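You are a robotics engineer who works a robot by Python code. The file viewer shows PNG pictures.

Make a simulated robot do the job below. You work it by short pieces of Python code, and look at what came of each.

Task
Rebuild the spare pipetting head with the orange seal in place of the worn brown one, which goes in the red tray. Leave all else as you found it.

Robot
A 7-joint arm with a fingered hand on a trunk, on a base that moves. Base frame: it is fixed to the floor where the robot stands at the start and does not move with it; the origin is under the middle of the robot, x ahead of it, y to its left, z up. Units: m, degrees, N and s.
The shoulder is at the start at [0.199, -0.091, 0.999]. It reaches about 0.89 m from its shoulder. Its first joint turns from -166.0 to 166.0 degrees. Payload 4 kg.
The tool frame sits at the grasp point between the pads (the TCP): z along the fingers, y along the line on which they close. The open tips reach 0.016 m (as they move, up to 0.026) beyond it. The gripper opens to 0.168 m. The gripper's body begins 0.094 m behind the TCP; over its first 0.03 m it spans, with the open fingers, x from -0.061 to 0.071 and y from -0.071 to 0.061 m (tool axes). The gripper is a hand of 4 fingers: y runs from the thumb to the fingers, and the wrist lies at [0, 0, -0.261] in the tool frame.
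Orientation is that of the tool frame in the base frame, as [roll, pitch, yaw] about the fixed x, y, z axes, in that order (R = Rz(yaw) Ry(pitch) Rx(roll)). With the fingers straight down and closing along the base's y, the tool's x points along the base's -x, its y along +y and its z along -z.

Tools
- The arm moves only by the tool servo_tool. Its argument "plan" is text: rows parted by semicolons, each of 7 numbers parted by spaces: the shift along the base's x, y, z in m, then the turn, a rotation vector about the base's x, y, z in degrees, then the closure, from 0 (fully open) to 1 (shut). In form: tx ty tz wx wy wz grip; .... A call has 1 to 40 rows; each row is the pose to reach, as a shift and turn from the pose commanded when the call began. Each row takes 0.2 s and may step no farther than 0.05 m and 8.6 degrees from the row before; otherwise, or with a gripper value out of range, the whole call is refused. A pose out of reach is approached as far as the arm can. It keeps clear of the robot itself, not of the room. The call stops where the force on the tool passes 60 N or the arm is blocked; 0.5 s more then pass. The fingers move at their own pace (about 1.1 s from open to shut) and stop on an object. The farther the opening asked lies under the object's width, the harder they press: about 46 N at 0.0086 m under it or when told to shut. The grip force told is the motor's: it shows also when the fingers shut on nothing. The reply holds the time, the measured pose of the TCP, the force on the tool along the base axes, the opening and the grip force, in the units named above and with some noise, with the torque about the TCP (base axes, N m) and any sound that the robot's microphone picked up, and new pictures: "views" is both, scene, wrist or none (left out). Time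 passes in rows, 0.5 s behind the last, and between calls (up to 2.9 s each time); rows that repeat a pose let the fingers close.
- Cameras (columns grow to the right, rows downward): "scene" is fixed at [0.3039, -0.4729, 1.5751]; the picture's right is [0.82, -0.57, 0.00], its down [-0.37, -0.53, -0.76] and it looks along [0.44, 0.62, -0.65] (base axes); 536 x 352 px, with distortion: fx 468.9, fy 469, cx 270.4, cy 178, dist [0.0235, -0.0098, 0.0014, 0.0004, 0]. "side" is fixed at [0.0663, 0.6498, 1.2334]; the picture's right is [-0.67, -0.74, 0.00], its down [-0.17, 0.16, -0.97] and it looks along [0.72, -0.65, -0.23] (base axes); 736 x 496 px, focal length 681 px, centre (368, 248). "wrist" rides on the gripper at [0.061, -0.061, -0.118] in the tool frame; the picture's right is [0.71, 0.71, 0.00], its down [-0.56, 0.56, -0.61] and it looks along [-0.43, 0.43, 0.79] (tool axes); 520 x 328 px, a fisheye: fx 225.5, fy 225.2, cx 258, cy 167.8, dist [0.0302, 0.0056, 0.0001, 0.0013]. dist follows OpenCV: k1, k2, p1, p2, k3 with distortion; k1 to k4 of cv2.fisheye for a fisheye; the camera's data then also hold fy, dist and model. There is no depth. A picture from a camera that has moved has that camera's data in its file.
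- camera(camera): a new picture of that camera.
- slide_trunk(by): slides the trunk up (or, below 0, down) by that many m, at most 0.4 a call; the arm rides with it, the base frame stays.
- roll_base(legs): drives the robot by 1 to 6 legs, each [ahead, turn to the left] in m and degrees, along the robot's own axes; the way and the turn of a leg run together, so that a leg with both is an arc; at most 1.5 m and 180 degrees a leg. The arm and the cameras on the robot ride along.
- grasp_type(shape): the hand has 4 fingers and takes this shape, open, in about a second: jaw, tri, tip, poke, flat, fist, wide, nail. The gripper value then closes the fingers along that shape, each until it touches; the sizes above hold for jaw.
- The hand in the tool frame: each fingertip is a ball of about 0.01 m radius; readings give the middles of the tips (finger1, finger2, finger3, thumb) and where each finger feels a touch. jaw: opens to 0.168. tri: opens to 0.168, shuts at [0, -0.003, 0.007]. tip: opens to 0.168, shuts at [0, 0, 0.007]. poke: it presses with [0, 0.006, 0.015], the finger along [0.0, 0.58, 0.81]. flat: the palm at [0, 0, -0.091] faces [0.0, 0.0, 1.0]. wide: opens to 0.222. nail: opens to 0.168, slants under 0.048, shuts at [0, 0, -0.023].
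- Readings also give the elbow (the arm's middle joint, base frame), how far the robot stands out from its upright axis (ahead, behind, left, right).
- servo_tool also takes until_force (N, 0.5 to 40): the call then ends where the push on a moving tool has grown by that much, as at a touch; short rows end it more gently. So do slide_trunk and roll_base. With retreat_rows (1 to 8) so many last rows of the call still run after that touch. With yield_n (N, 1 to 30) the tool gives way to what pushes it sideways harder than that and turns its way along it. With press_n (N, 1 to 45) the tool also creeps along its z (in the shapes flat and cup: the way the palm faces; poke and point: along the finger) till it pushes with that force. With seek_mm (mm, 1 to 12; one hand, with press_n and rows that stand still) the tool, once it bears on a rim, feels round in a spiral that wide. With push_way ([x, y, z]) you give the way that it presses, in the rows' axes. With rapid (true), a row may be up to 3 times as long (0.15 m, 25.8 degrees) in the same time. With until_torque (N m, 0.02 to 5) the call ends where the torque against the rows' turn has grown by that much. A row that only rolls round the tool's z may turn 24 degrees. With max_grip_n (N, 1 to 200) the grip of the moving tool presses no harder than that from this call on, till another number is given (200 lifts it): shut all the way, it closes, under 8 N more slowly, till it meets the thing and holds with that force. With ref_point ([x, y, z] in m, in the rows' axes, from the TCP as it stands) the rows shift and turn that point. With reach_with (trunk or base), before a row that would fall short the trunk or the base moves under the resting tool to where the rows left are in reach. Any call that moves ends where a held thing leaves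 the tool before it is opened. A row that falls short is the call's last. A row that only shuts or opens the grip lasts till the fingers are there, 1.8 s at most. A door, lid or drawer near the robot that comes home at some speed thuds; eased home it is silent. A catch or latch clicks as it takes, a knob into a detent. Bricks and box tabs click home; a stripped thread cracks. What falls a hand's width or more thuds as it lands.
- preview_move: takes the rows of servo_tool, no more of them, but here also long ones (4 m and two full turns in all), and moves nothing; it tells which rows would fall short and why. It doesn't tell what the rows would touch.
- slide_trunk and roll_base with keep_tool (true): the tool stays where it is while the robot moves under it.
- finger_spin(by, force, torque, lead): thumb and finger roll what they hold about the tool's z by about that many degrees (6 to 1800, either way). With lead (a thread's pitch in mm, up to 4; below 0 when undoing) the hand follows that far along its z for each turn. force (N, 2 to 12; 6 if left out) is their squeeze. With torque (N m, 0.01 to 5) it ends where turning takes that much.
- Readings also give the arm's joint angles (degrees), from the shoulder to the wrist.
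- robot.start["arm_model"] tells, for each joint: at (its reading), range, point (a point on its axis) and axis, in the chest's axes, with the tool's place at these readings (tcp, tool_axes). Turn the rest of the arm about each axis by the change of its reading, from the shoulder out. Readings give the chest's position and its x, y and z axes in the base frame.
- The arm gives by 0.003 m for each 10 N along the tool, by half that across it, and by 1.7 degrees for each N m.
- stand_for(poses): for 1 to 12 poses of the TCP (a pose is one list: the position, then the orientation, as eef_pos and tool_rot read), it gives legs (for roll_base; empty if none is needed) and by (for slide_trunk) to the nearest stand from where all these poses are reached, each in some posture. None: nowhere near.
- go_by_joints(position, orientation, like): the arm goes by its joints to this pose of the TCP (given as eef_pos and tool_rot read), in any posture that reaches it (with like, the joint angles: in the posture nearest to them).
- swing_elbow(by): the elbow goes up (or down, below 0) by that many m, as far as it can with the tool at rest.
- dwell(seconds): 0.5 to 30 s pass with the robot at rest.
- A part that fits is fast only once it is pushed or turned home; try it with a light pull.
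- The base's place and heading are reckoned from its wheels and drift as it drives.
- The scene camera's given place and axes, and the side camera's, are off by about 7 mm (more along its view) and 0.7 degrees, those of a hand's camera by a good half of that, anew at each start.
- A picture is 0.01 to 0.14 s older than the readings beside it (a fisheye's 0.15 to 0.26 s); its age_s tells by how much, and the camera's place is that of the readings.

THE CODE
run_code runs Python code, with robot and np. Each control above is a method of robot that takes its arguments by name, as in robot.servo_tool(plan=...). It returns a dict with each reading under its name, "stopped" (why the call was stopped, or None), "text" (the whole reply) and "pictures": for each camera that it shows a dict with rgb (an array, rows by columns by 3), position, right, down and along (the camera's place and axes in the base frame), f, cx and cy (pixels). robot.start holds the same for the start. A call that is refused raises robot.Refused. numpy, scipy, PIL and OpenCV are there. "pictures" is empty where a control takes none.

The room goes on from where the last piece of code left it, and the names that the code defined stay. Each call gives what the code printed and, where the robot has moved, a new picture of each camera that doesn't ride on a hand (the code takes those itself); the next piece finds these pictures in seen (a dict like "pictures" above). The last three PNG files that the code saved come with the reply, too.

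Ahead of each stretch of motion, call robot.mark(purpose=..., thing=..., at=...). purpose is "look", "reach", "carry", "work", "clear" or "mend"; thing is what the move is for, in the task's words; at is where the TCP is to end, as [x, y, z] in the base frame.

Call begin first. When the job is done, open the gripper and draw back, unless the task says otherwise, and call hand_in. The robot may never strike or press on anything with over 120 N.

Request:
begin()

```text
The code runs in /workdir/runs/start0.
clock: 0.0
eef_pos: [0.3316, 0.1882, 1.1162]
tool_rot: [180.0, 0.0, 180.0]
contact_force: [-0.5, 0.7, 0.5]
ft_torque: [-0.03, 0.0, -0.01]
opening: 0.168
grasp_force: 0.1
shape: jaw
fingertips: [[0.0931, -0.0001, 0.0068], [-0.0004, 0.0932, 0.007], [-0.0933, 0.0004, 0.0066], [-0.0004, -0.0932, 0.0061]]
joint angles: [33.4, -90.1, -0.6, 90.6, -33.5, 90.0, 0.3]
elbow: [0.2161, -0.0629, 1.3403]
trunk travel left (down, up): [-0.562, 0.028]
robot x, y, heading: [-0.0031, 0.0027, -0.1]
stands out: [0.437, 0.255, 0.293, 0.267]
chest position: [-0.0, 0.0003, 1.078]
chest axes: [[1.0, 0.0, 0.0], [0.0, 1.0, -0.0001], [0.0, 0.0001, 1.0]]
at 0 s; pictures: scene, side
```

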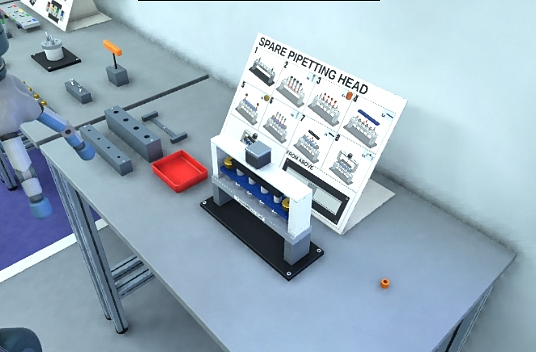

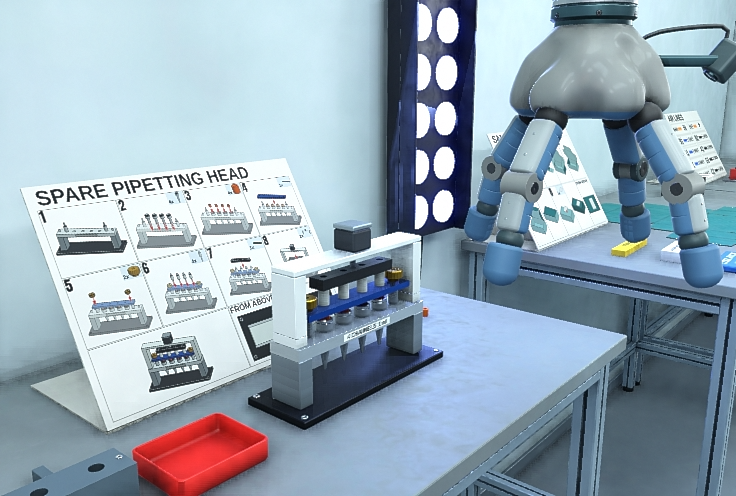

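```python
from PIL import Image
import cv2
print(robot.start.keys())
print(robot.start['text'])
print(robot.start['arm_model'])
for k,p in robot.start['pictures'].items():
    print(k,{a:b for a,b in p.items() if a!='rgb'})
def crop(p,x0,y0,x1,y1,s,name):
    im=p['rgb'] if isinstance(p,dict) else p
    c=cv2.resize(im[y0:y1,x0:x1],None,fx=s,fy=s,interpolation=cv2.INTER_CUBIC)
    Image.fromarray(c).save(name)
P=robot.start['pictures']
crop(P['side'],10,150,340,440,4,'a.png')
crop(P['side'],230,200,460,440,5,'b.png')
crop(P['scene'],180,20,420,290,5,'c.png')
```

```text
dict_keys(['stopped', 'text', 'clock', 'eef_pos', 'tool_rot', 'contact_force', 'ft_torque', 'opening', 'grasp_force', 'shape', 'fingertips', 'joint angles', 'elbow', 'trunk travel left (down, up)', 'robot x, y, heading', 'stands out', 'chest position', 'chest axes', 'pictures', 'arm_model'])
clock: 0.0
eef_pos: [0.3316, 0.1882, 1.1162]
tool_rot: [180.0, 0.0, 180.0]
contact_force: [-0.5, 0.7, 0.5]
ft_torque: [-0.03, 0.0, -0.01]
opening: 0.168
grasp_force: 0.1
shape: jaw
fingertips: [[0.0931, -0.0001, 0.0068], [-0.0004, 0.0932, 0.007], [-0.0933, 0.0004, 0.0066], [-0.0004, -0.0932, 0.0061]]
joint angles: [33.4, -90.1, -0.6, 90.6, -33.5, 90.0, 0.3]
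elbow: [0.2161, -0.0629, 1.3403]
trunk travel left (down, up): [-0.562, 0.028]
robot x, y, heading: [-0.0031, 0.0027, -0.1]
stands out: [0.437, 0.255, 0.293, 0.267]
chest position: [-0.0, 0.0003, 1.078]
chest axes: [[1.0, 0.0, 0.0], [0.0, 1.0, -0.0001], [0.0, 0.0001, 1.0]]
{'at': [33.37, -90.1, -0.6, 90.6, -33.53, 89.99, 0.26], 'range': [[-164.0, 164.0], [-135.0, 135.0], [-84.0, 118.0], [2.0, 147.0], [-84.0, 84.0], [-115.0, 115.0], [-172.0, 172.0]], 'point': [[0.06, -0.0001, -0.1597], [0.1986, -0.0914, -0.0797], [0.1986, -0.0914, 0.0001], [0.2168, -0.0636, 0.2627], [0.3329, 0.1132, 0.2986], [0.3325, 0.1881, 0.2986], [0.3325, 0.1881, 0.2286]], 'axis': [[0.0, 0.0001, -1.0], [0.0, 0.0001, -1.0], [-0.8361, 0.5486, 0.0], [-0.8361, 0.5486, 0.0], [0.0, 0.0, -1.0], [-1.0, -0.0045, 0.0], [0.0, 0.0001, -1.0]], 'slides': [False, False, False, False, False, False, False], 'tcp': [0.3325, 0.1881, 0.0379], 'tool_axes': [[-1.0, 0.0001, 0.0], [0.0001, 1.0, 0.0001], [0.0, 0.0001, -1.0]]}
scene {'position': array([ 0.3039, -0.4729,  1.5751]), 'right': array([ 0.8184, -0.5747,  0.    ]), 'down': array([-0.372 , -0.5298, -0.7622]), 'along': array([ 0.438 ,  0.6238, -0.6474]), 'f': 468.9, 'cx': 270.4, 'cy': 178.0, 'fy': 469.0, 'dist': array([ 0.0235, -0.0098,  0.0014,  0.0004,  0.    ]), 'model': 'radial', 'age_s': 0.041}
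wrist {'position': array([0.2717, 0.1273, 1.234 ]), 'right': array([-0.7076,  0.7066,  0.001 ]), 'down': array([0.5567, 0.5566, 0.6166]), 'along': array([ 0.4352,  0.4369, -0.7872]), 'f': 225.5, 'cx': 258.0, 'cy': 167.8, 'fy': 225.2, 'dist': array([0.0302, 0.0056, 0.0001, 0.0013]), 'model': 'fisheye', 'age_s': 0.2}
side {'position': array([0.0663, 0.6498, 1.2334]), 'right': array([-0.6678, -0.7444,  0.    ]), 'down': array([-0.1734,  0.1555, -0.9725]), 'along': array([ 0.7239, -0.6494, -0.2329]), 'f': 681.4, 'cx': 368.0, 'cy': 248.0, 'age_s': 0.039}
at 0 s; pictures: a.png, b.png, c.png
```

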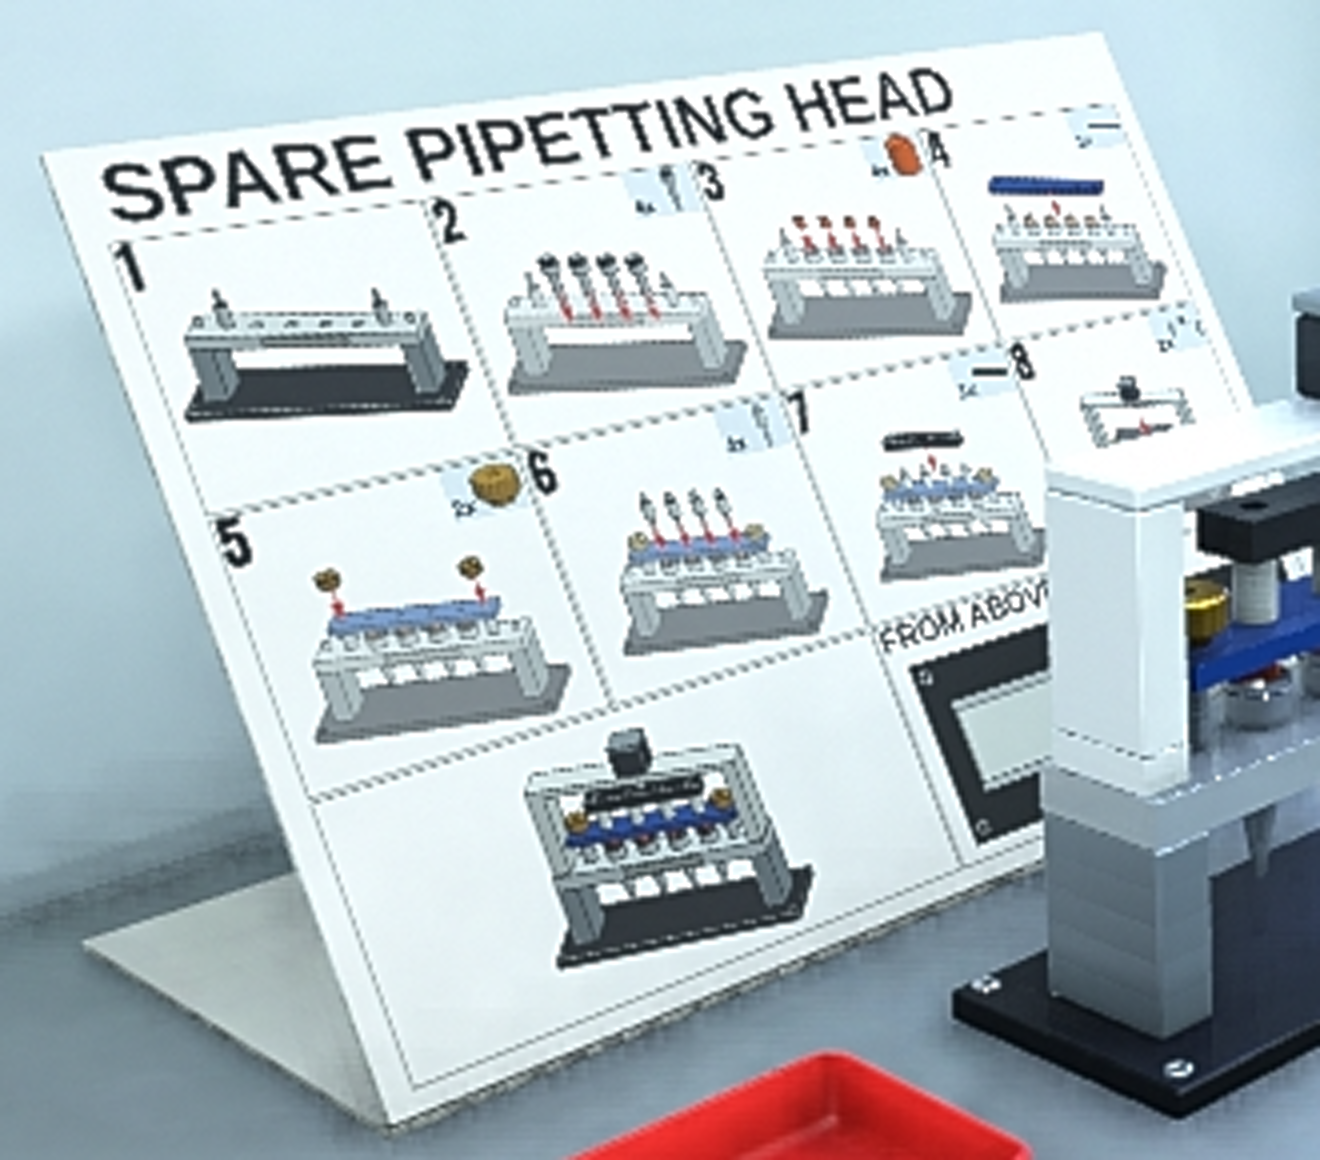

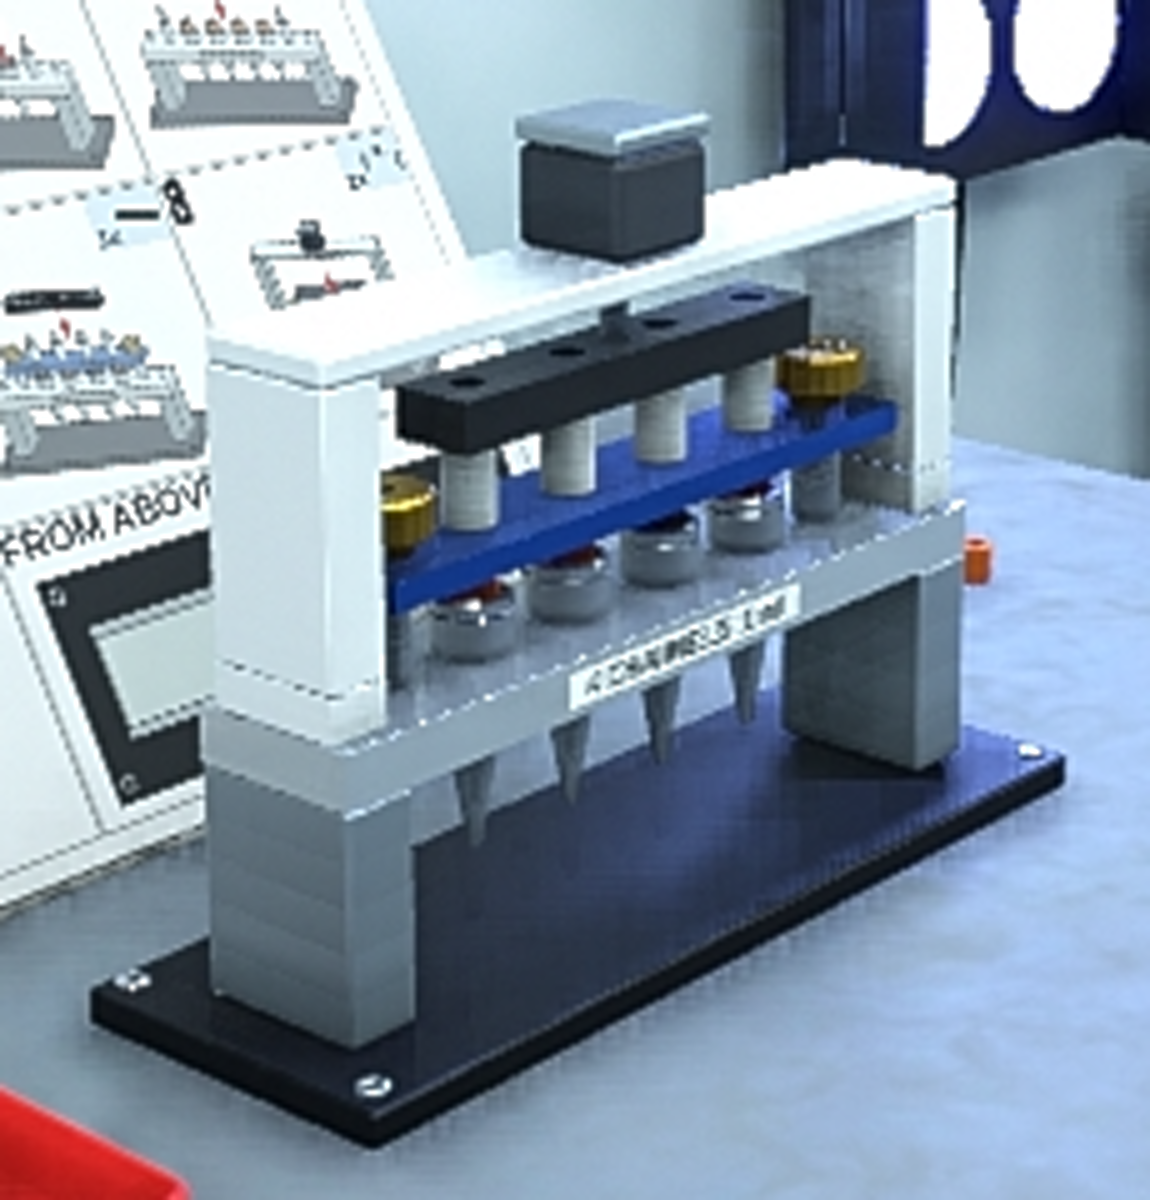

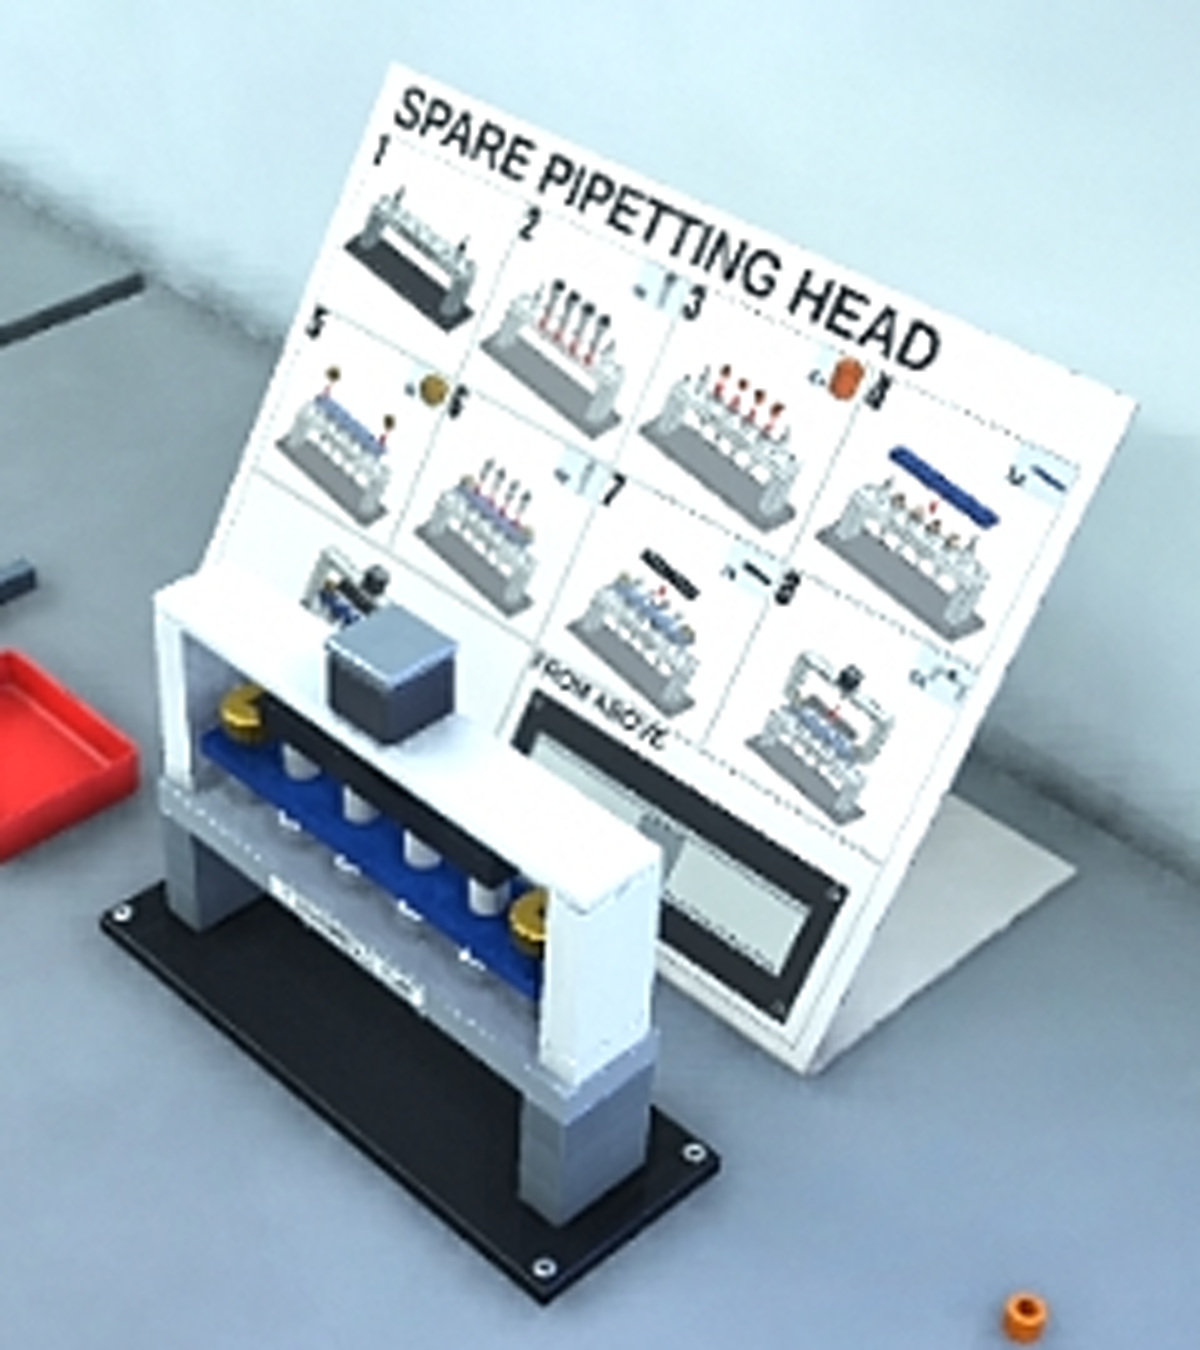

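```python
def avg(cam,n=8):
    ims=[];
    for i in range(n):
        r=robot.camera(camera=cam); p=r['pictures'][cam]; ims.append(p['rgb'].astype(np.float32))
    q=dict(p); q['rgb']=np.clip(np.mean(ims,0),0,255).astype(np.uint8); q['all']=ims
    return q
S0=avg('scene');D0=avg('side');W0=avg('wrist')
print(np.std(S0['all'],0).mean(),np.std(D0['all'],0).mean(),np.std(W0['all'],0).mean())
crop(S0,20,20,230,210,6,'a.png')
crop(W0,0,0,520,328,2.5,'b.png')
crop(D0,0,380,300,496,4,'c.png')
print(robot.camera(camera='side')['text'])
```

```text
0.7006898 0.6945972 3.8735197
taken
at 0 s; pictures: a.png, b.png, c.png
```

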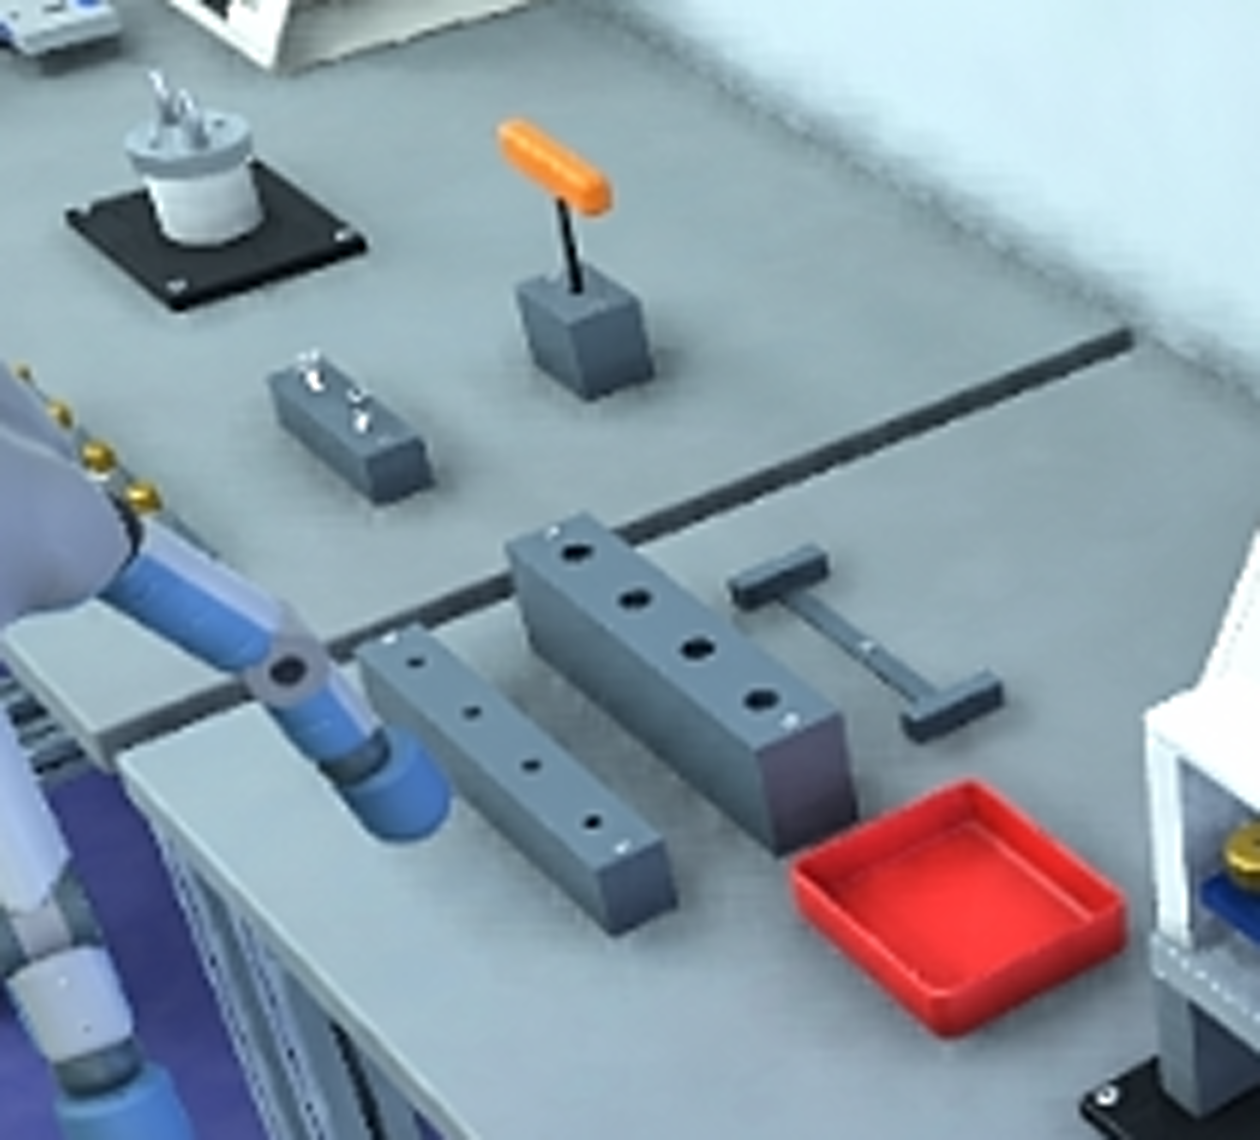

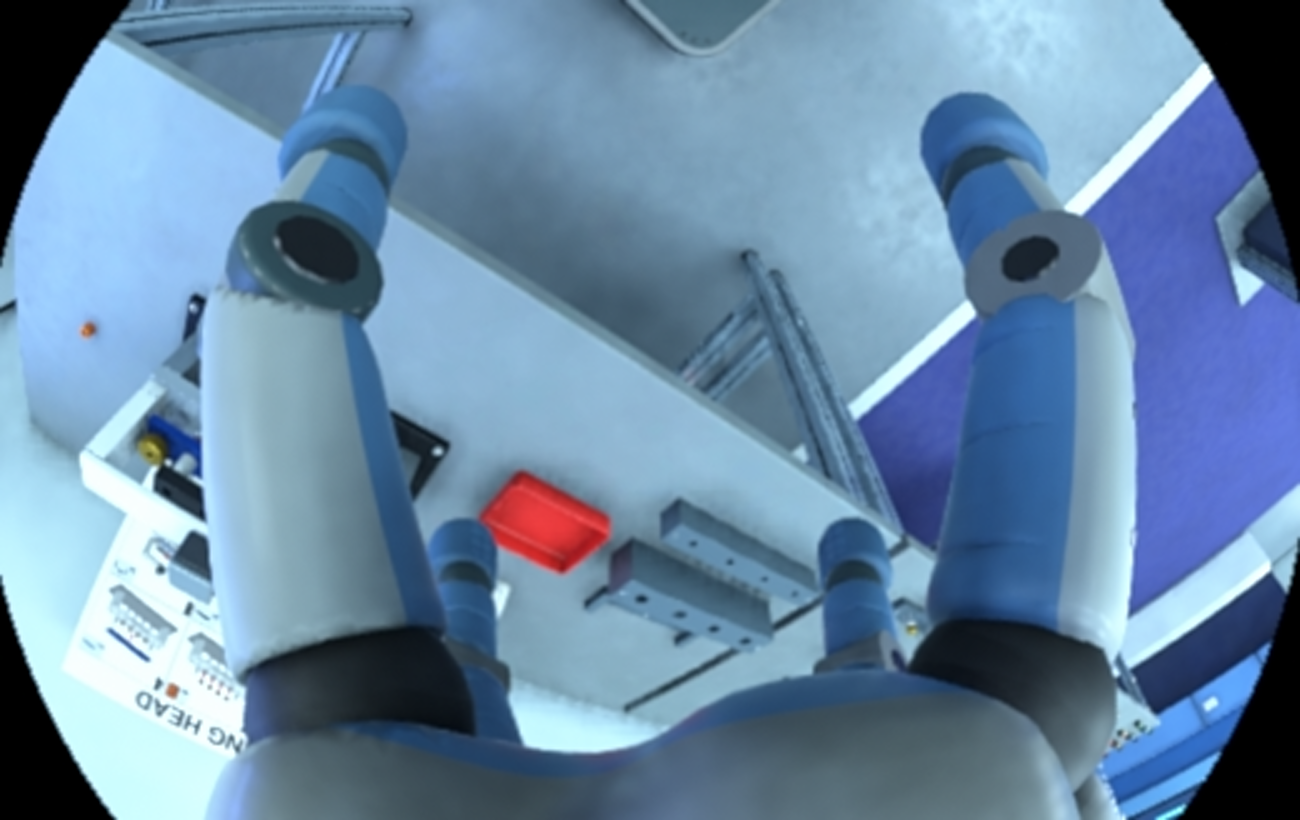

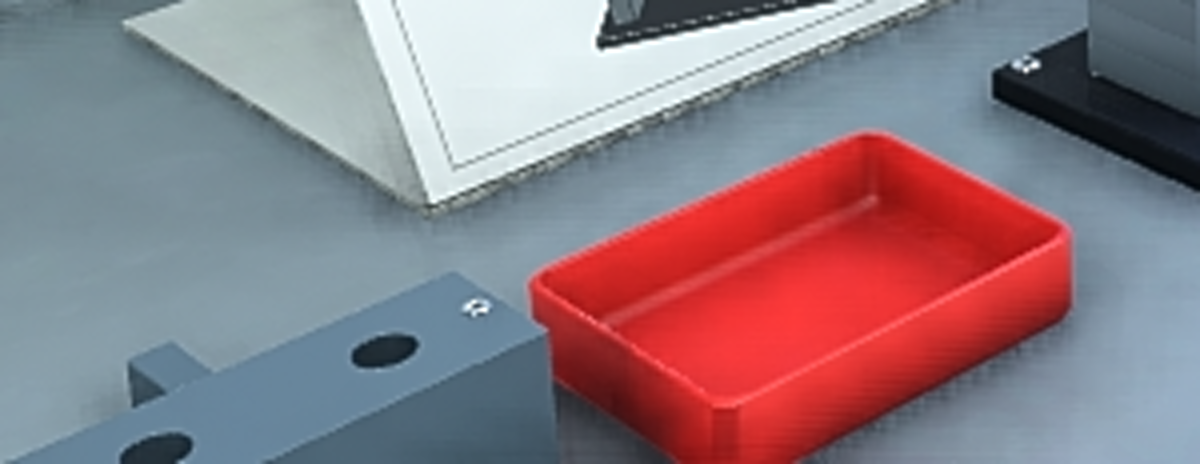

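```python
from scipy.spatial.transform import Rotation as Rot
from scipy.optimize import least_squares
from PIL import ImageDraw
def camR(p): 
    R=np.array([p['right'],p['down'],p['along']],float)
    u,s,vt=np.linalg.svd(R); return u@vt
def proj(p,X):
    X=np.atleast_2d(np.array(X,float)); c=(X-p['position'])@camR(p).T
    fx=p['f'];fy=p.get('fy',fx); m=p.get('model')
    if m=='fisheye':
        r=np.hypot(c[:,0],c[:,1]); th=np.arctan2(r,c[:,2]); k=p['dist']
        td=th*(1+k[0]*th**2+k[1]*th**4+k[2]*th**6+k[3]*th**8)
        x=c[:,0]/np.maximum(r,1e-12)*td; y=c[:,1]/np.maximum(r,1e-12)*td
    else:
        x=c[:,0]/c[:,2]; y=c[:,1]/c[:,2]
        if m=='radial':
            k1,k2,p1,p2,k3=p['dist']; r2=x*x+y*y; d=1+k1*r2+k2*r2**2+k3*r2**3
            x,y=x*d+2*p1*x*y+p2*(r2+2*x*x), y*d+p1*(r2+2*y*y)+2*p2*x*y
    return np.stack([fx*x+p['cx'],fy*y+p['cy']],1)
def ray(p,uv):
    fx=p['f'];fy=p.get('fy',fx); m=p.get('model')
    x=(uv[0]-p['cx'])/fx; y=(uv[1]-p['cy'])/fy
    if m=='fisheye':
        td=np.hypot(x,y); th=td;k=p['dist']
        for i in range(20): th=td/(1+k[0]*th**2+k[1]*th**4+k[2]*th**6+k[3]*th**8)
        d=np.array([x/td*np.sin(th),y/td*np.sin(th),np.cos(th)])
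    else:
        if m=='radial':
            k1,k2,p1,p2,k3=p['dist'];x0,y0=x,y
            for i in range(20):
                r2=x*x+y*y; dd=1+k1*r2+k2*r2**2+k3*r2**3
                x,y=(x0-2*p1*x*y-p2*(r2+2*x*x))/dd,(y0-p1*(r2+2*y*y)-2*p2*x*y)/dd
        d=np.array([x,y,1.]); d/=np.linalg.norm(d)
    return camR(p).T@d
def tri(*obs):
    A=np.zeros((3,3));b=np.zeros(3)
    for p,uv in obs:
        d=ray(p,uv);M=np.eye(3)-np.outer(d,d);A+=M;b+=M@p['position']
    X=np.linalg.solve(A,b)
    return X,[np.round(proj(p,X)[0]-uv,1) for p,uv in obs]
def onz(p,uv,z):
    d=ray(p,uv);return p['position']+d*(z-p['position'][2])/d[2]
def zoom(p,x0,y0,x1,y1,s,name,pts=None,step=10,gamma=1.0,lines=None):
    im=p['rgb'] if isinstance(p,dict) else p
    x0=max(0,int(x0));y0=max(0,int(y0));x1=int(x1);y1=int(y1)
    c=cv2.resize(im[y0:y1,x0:x1],None,fx=s,fy=s,interpolation=cv2.INTER_CUBIC)
    if gamma!=1: c=(255*(c/255.)**gamma).astype(np.uint8)
    I=Image.fromarray(c);d=ImageDraw.Draw(I)
    T=lambda u,v:((u-x0+.5)*s-.5,(v-y0+.5)*s-.5)
    for u in range((x0//step+1)*step,x1,step):
        a,_=T(u,0);d.line([a,0,a,8],fill=(255,255,0));d.text((a+2,8),str(u),fill=(255,0,255))
    for v in range((y0//step+1)*step,y1,step):
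        _,b=T(0,v);d.line([0,b,8,b],fill=(255,255,0));d.text((10,b-5),str(v),fill=(255,0,255))
    if pts is not None:
        for u,v in pts:
            a,b=T(u,v);d.line([a-4,b,a+4,b],fill=(0,255,0));d.line([a,b-4,a,b+4],fill=(0,255,0))
    if lines is not None:
        for L in lines:
            d.line([T(u,v) for u,v in L],fill=(0,255,0),width=1)
    I.save(name)
def unz(x0,y0,s): return lambda a,b: np.array([(a+.5)/s-.5+x0,(b+.5)/s-.5+y0])
zoom(S0,190,130,330,285,8,'a.png',gamma=0.8)
zoom(D0,240,210,450,435,6,'b.png',gamma=0.8)
zoom(D0,295,250,425,365,10,'c.png',gamma=0.8)
```

```text
at 0 s; pictures: a.png, b.png, c.png
```

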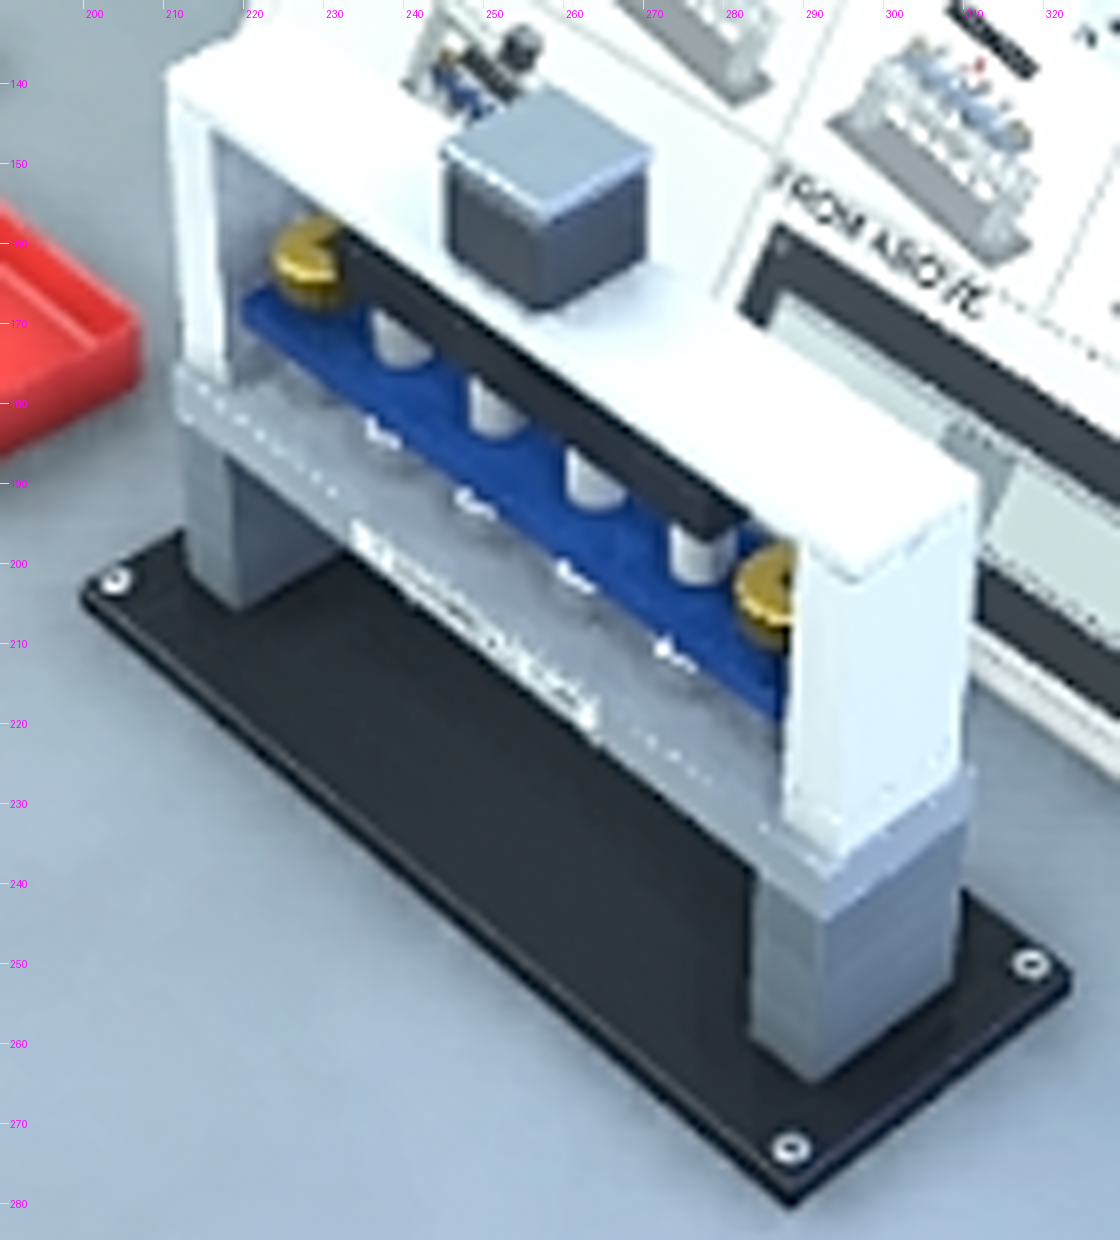

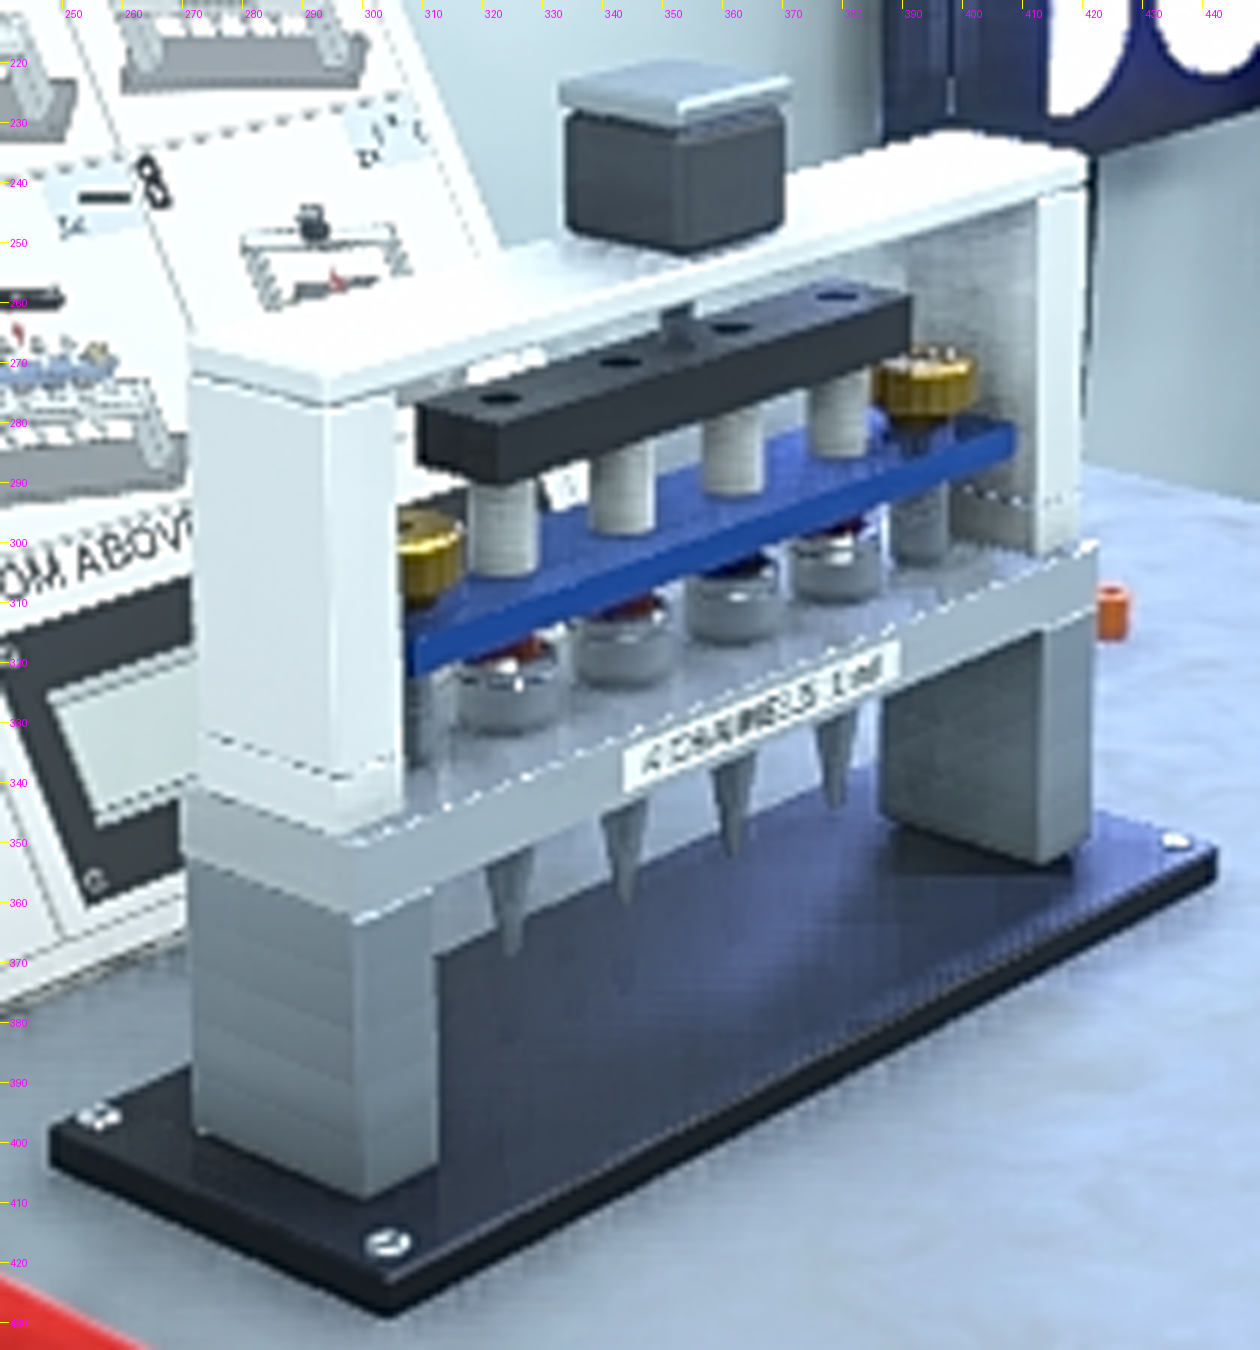

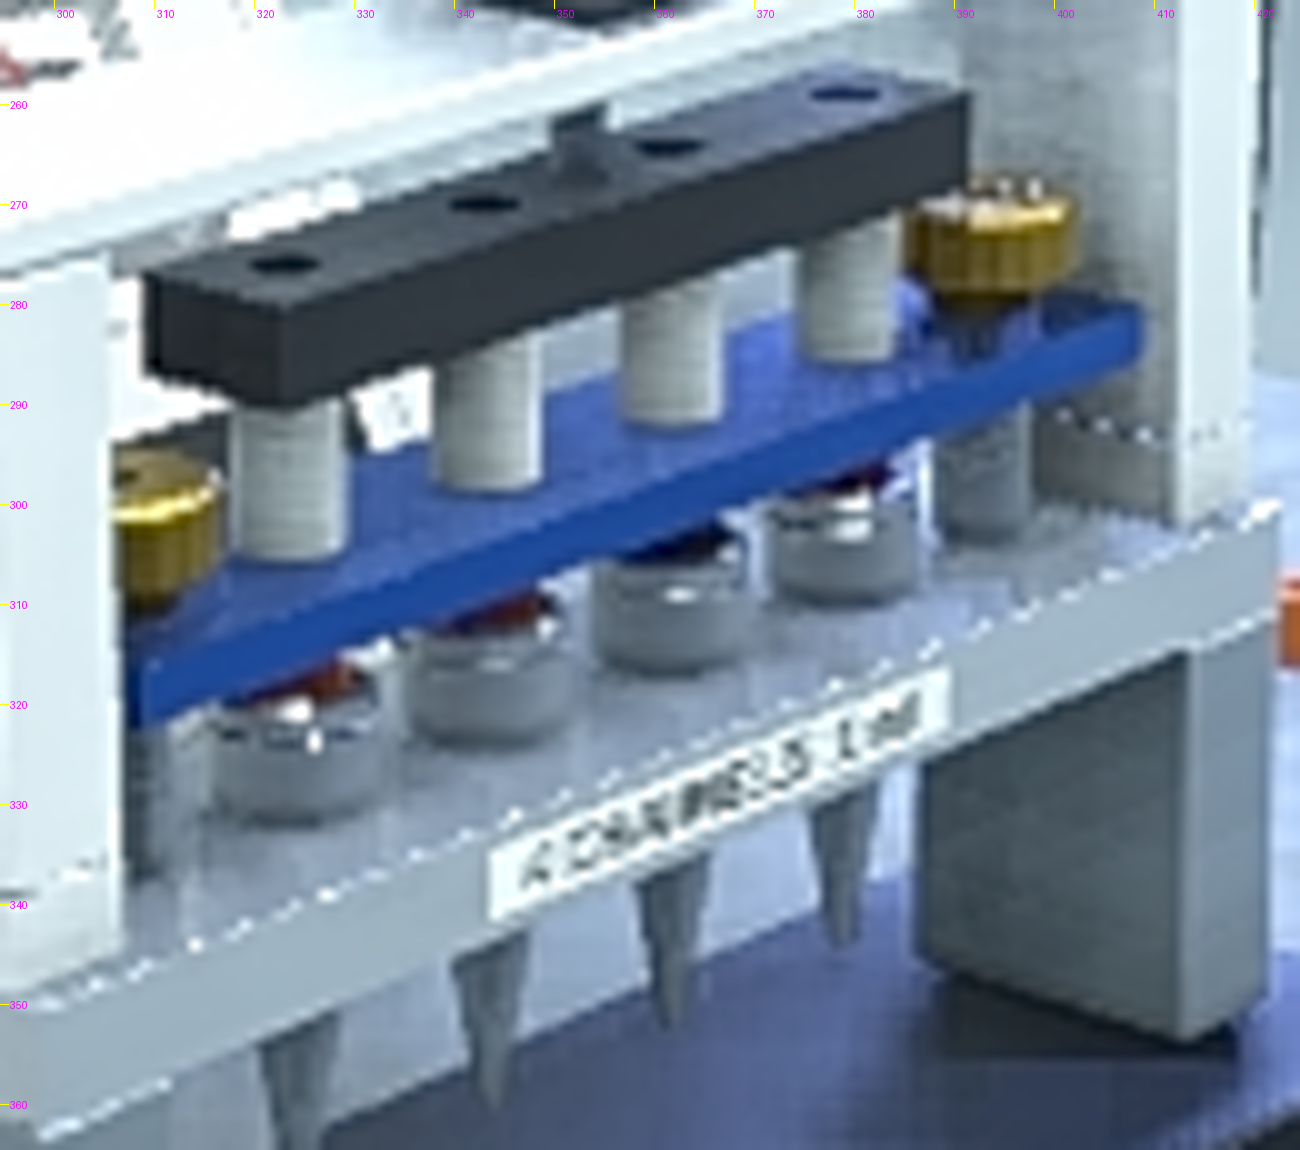

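```python
a=unz(190,130,8); b=unz(240,210,6)
pairs={
'screwFL':(a(115,580),b(388,1243)),
'screwFR':(a(790,1147),b(1176,840)),
'motFL':(a(440,147),b(680,102)),
'motFR':(a(545,205),b(793,77)),
'motBL':(a(549,87),b(558,82)),
'postL_Fbot':(a(240,612),b(438,1163)),
'postR_Fbot_in':(a(750,1035),b(1043,865)),
'postR_Fbot_out':(a(815,1083),b(1092,838)),
'deckFLtop':(a(172,365),b(355,848)),
'deckFRtop':(a(825,872),b(1098,541)),
'bridgeFLtop':(a(166,72),b(325,378)),
'bridgeFRtop':(a(850,555),b(1088,160)),
'nutR':(a(787,582),b(925,358)),
'seal':(np.array([384.5,283.5]),np.array([425,311.5])),
}
for k,(u,v) in pairs.items():
    X,e=tri((S0,u),(D0,v));print(k,np.round(X,4),e)
zoom(S0,370,270,400,297,20,'a.png',step=5)
zoom(D0,410,295,440,325,20,'b.png',step=5)
zoom(D0,440,90,736,300,4,'c.png')
```

```text
screwFL [0.6251 0.2352 0.8675] [array([ 1.5, -3.9]), array([5.8, 5.9])]
screwFR [ 0.6647 -0.0261  0.8642] [array([ 2.3, -5.4]), array([6.1, 5.2])]
motFL [0.6689 0.1271 1.0625] [array([ 0.9, -4.1]), array([3.9, 5. ])]
motFR [0.6747 0.0925 1.0632] [array([ 0.8, -3.4]), array([3.2, 4. ])]
motBL [0.7022 0.1319 1.0625] [array([ 0.8, -3.8]), array([3.5, 4.7])]
postL_Fbot [0.6478 0.2062 0.8655] [array([ 1.5, -4. ]), array([5.6, 5.7])]
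postR_Fbot_in [0.6767 0.007  0.8636] [array([ 2., -5.]), array([5.7, 5.1])]
postR_Fbot_out [ 0.681  -0.0139  0.8634] [array([ 2.1, -5.1]), array([5.6, 5. ])]
deckFLtop [0.6446 0.2282 0.9389] [array([ 1.1, -3.4]), array([4.5, 5. ])]
deckFRtop [ 0.6812 -0.013   0.937 ] [array([ 1.8, -5. ]), array([5.1, 4.9])]
bridgeFLtop [0.6509 0.2293 1.0295] [array([ 0.6, -2.9]), array([3.4, 4.4])]
bridgeFRtop [ 0.6858 -0.0091  1.0283] [array([ 1.2, -4.1]), array([3.7, 4.1])]
nutR [0.6985 0.0284 0.9855] [array([ 1.3, -4.3]), array([4.2, 4.5])]
seal [ 0.7997 -0.1462  0.8592] [array([ 1.9, -5.4]), array([4.7, 4.4])]
at 0 s; pictures: a.png, b.png, c.png
```

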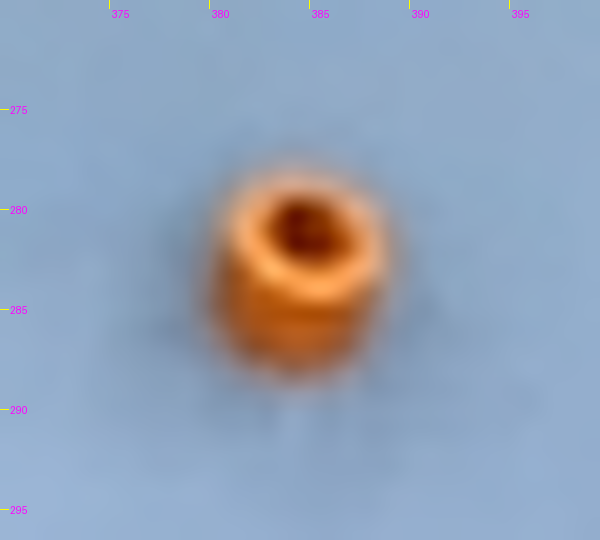

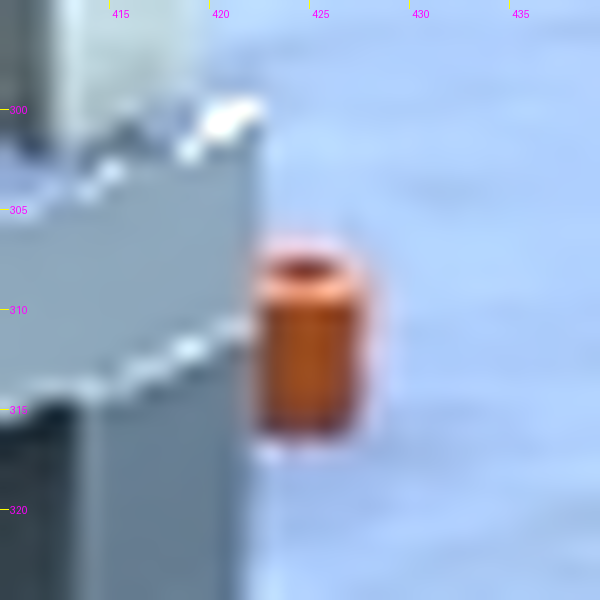

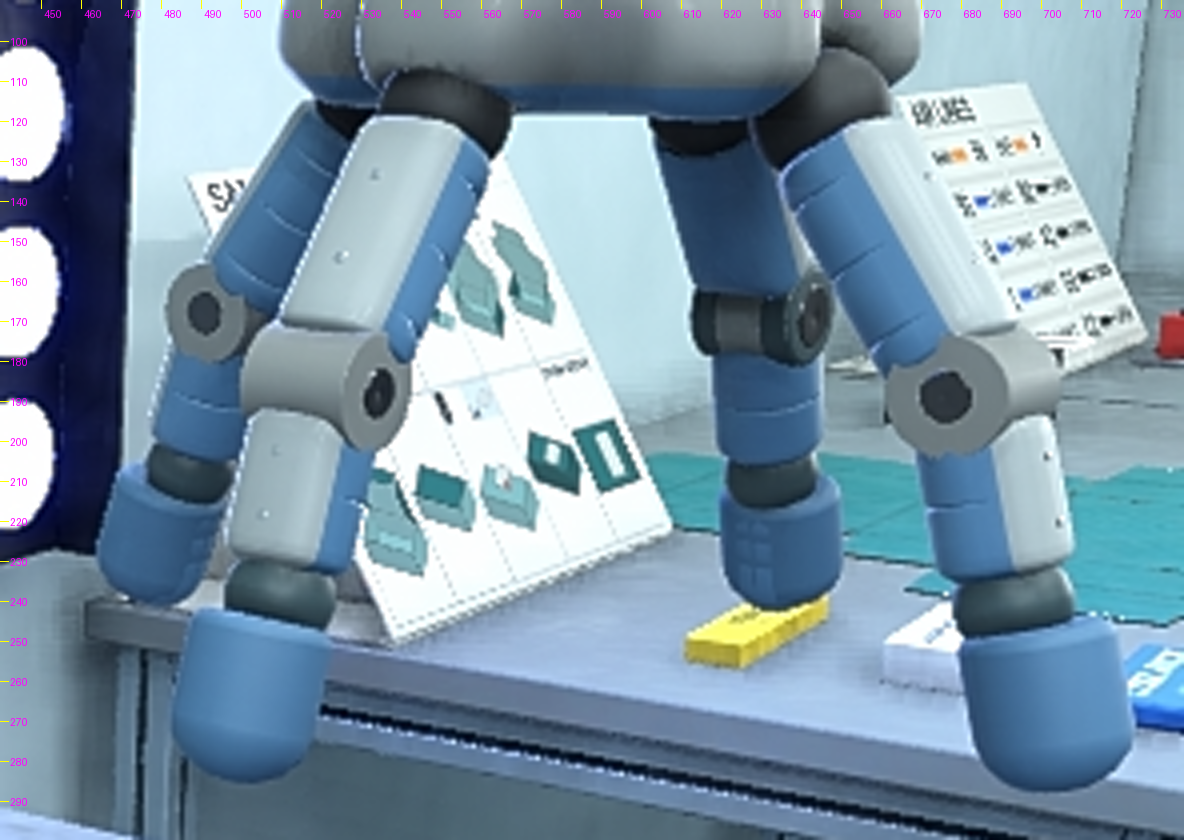

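```python
def RT(r): return Rot.from_euler('xyz',r['tool_rot'],degrees=True).as_matrix()
def tipsW(r): return np.array(r['fingertips'])@RT(r).T+np.array(r['eef_pos'])
st=robot.start
T0=tipsW(st);print(T0)
def sph(p,X,r=0.01):
    d=X-p['position'];d/=np.linalg.norm(d);e1=np.cross(d,[0.1,0.2,1]);e1/=np.linalg.norm(e1);e2=np.cross(d,e1)
    t=np.linspace(0,2*np.pi,40)
    return proj(p,X+r*(np.outer(np.cos(t),e1)+np.outer(np.sin(t),e2)))
zoom(D0,450,180,736,300,4,'a.png',pts=proj(D0,T0),lines=[sph(D0,x) for x in T0])
zoom(S0,0,50,130,240,6,'b.png',pts=proj(S0,T0),lines=[sph(S0,x) for x in T0])
zoom(W0,0,0,520,328,2.7,'c.png',pts=proj(W0,T0),lines=[sph(W0,x) for x in T0],step=20)
r=robot.camera(camera='wrist');print(r.keys())
```

```text
[[0.2385 0.1881 1.1094]
 [0.332  0.2814 1.1092]
 [0.4249 0.1886 1.1096]
 [0.332  0.095  1.1101]]
dict_keys(['stopped', 'text', 'taken', 'pictures'])
at 0 s; pictures: a.png, b.png, c.png
```

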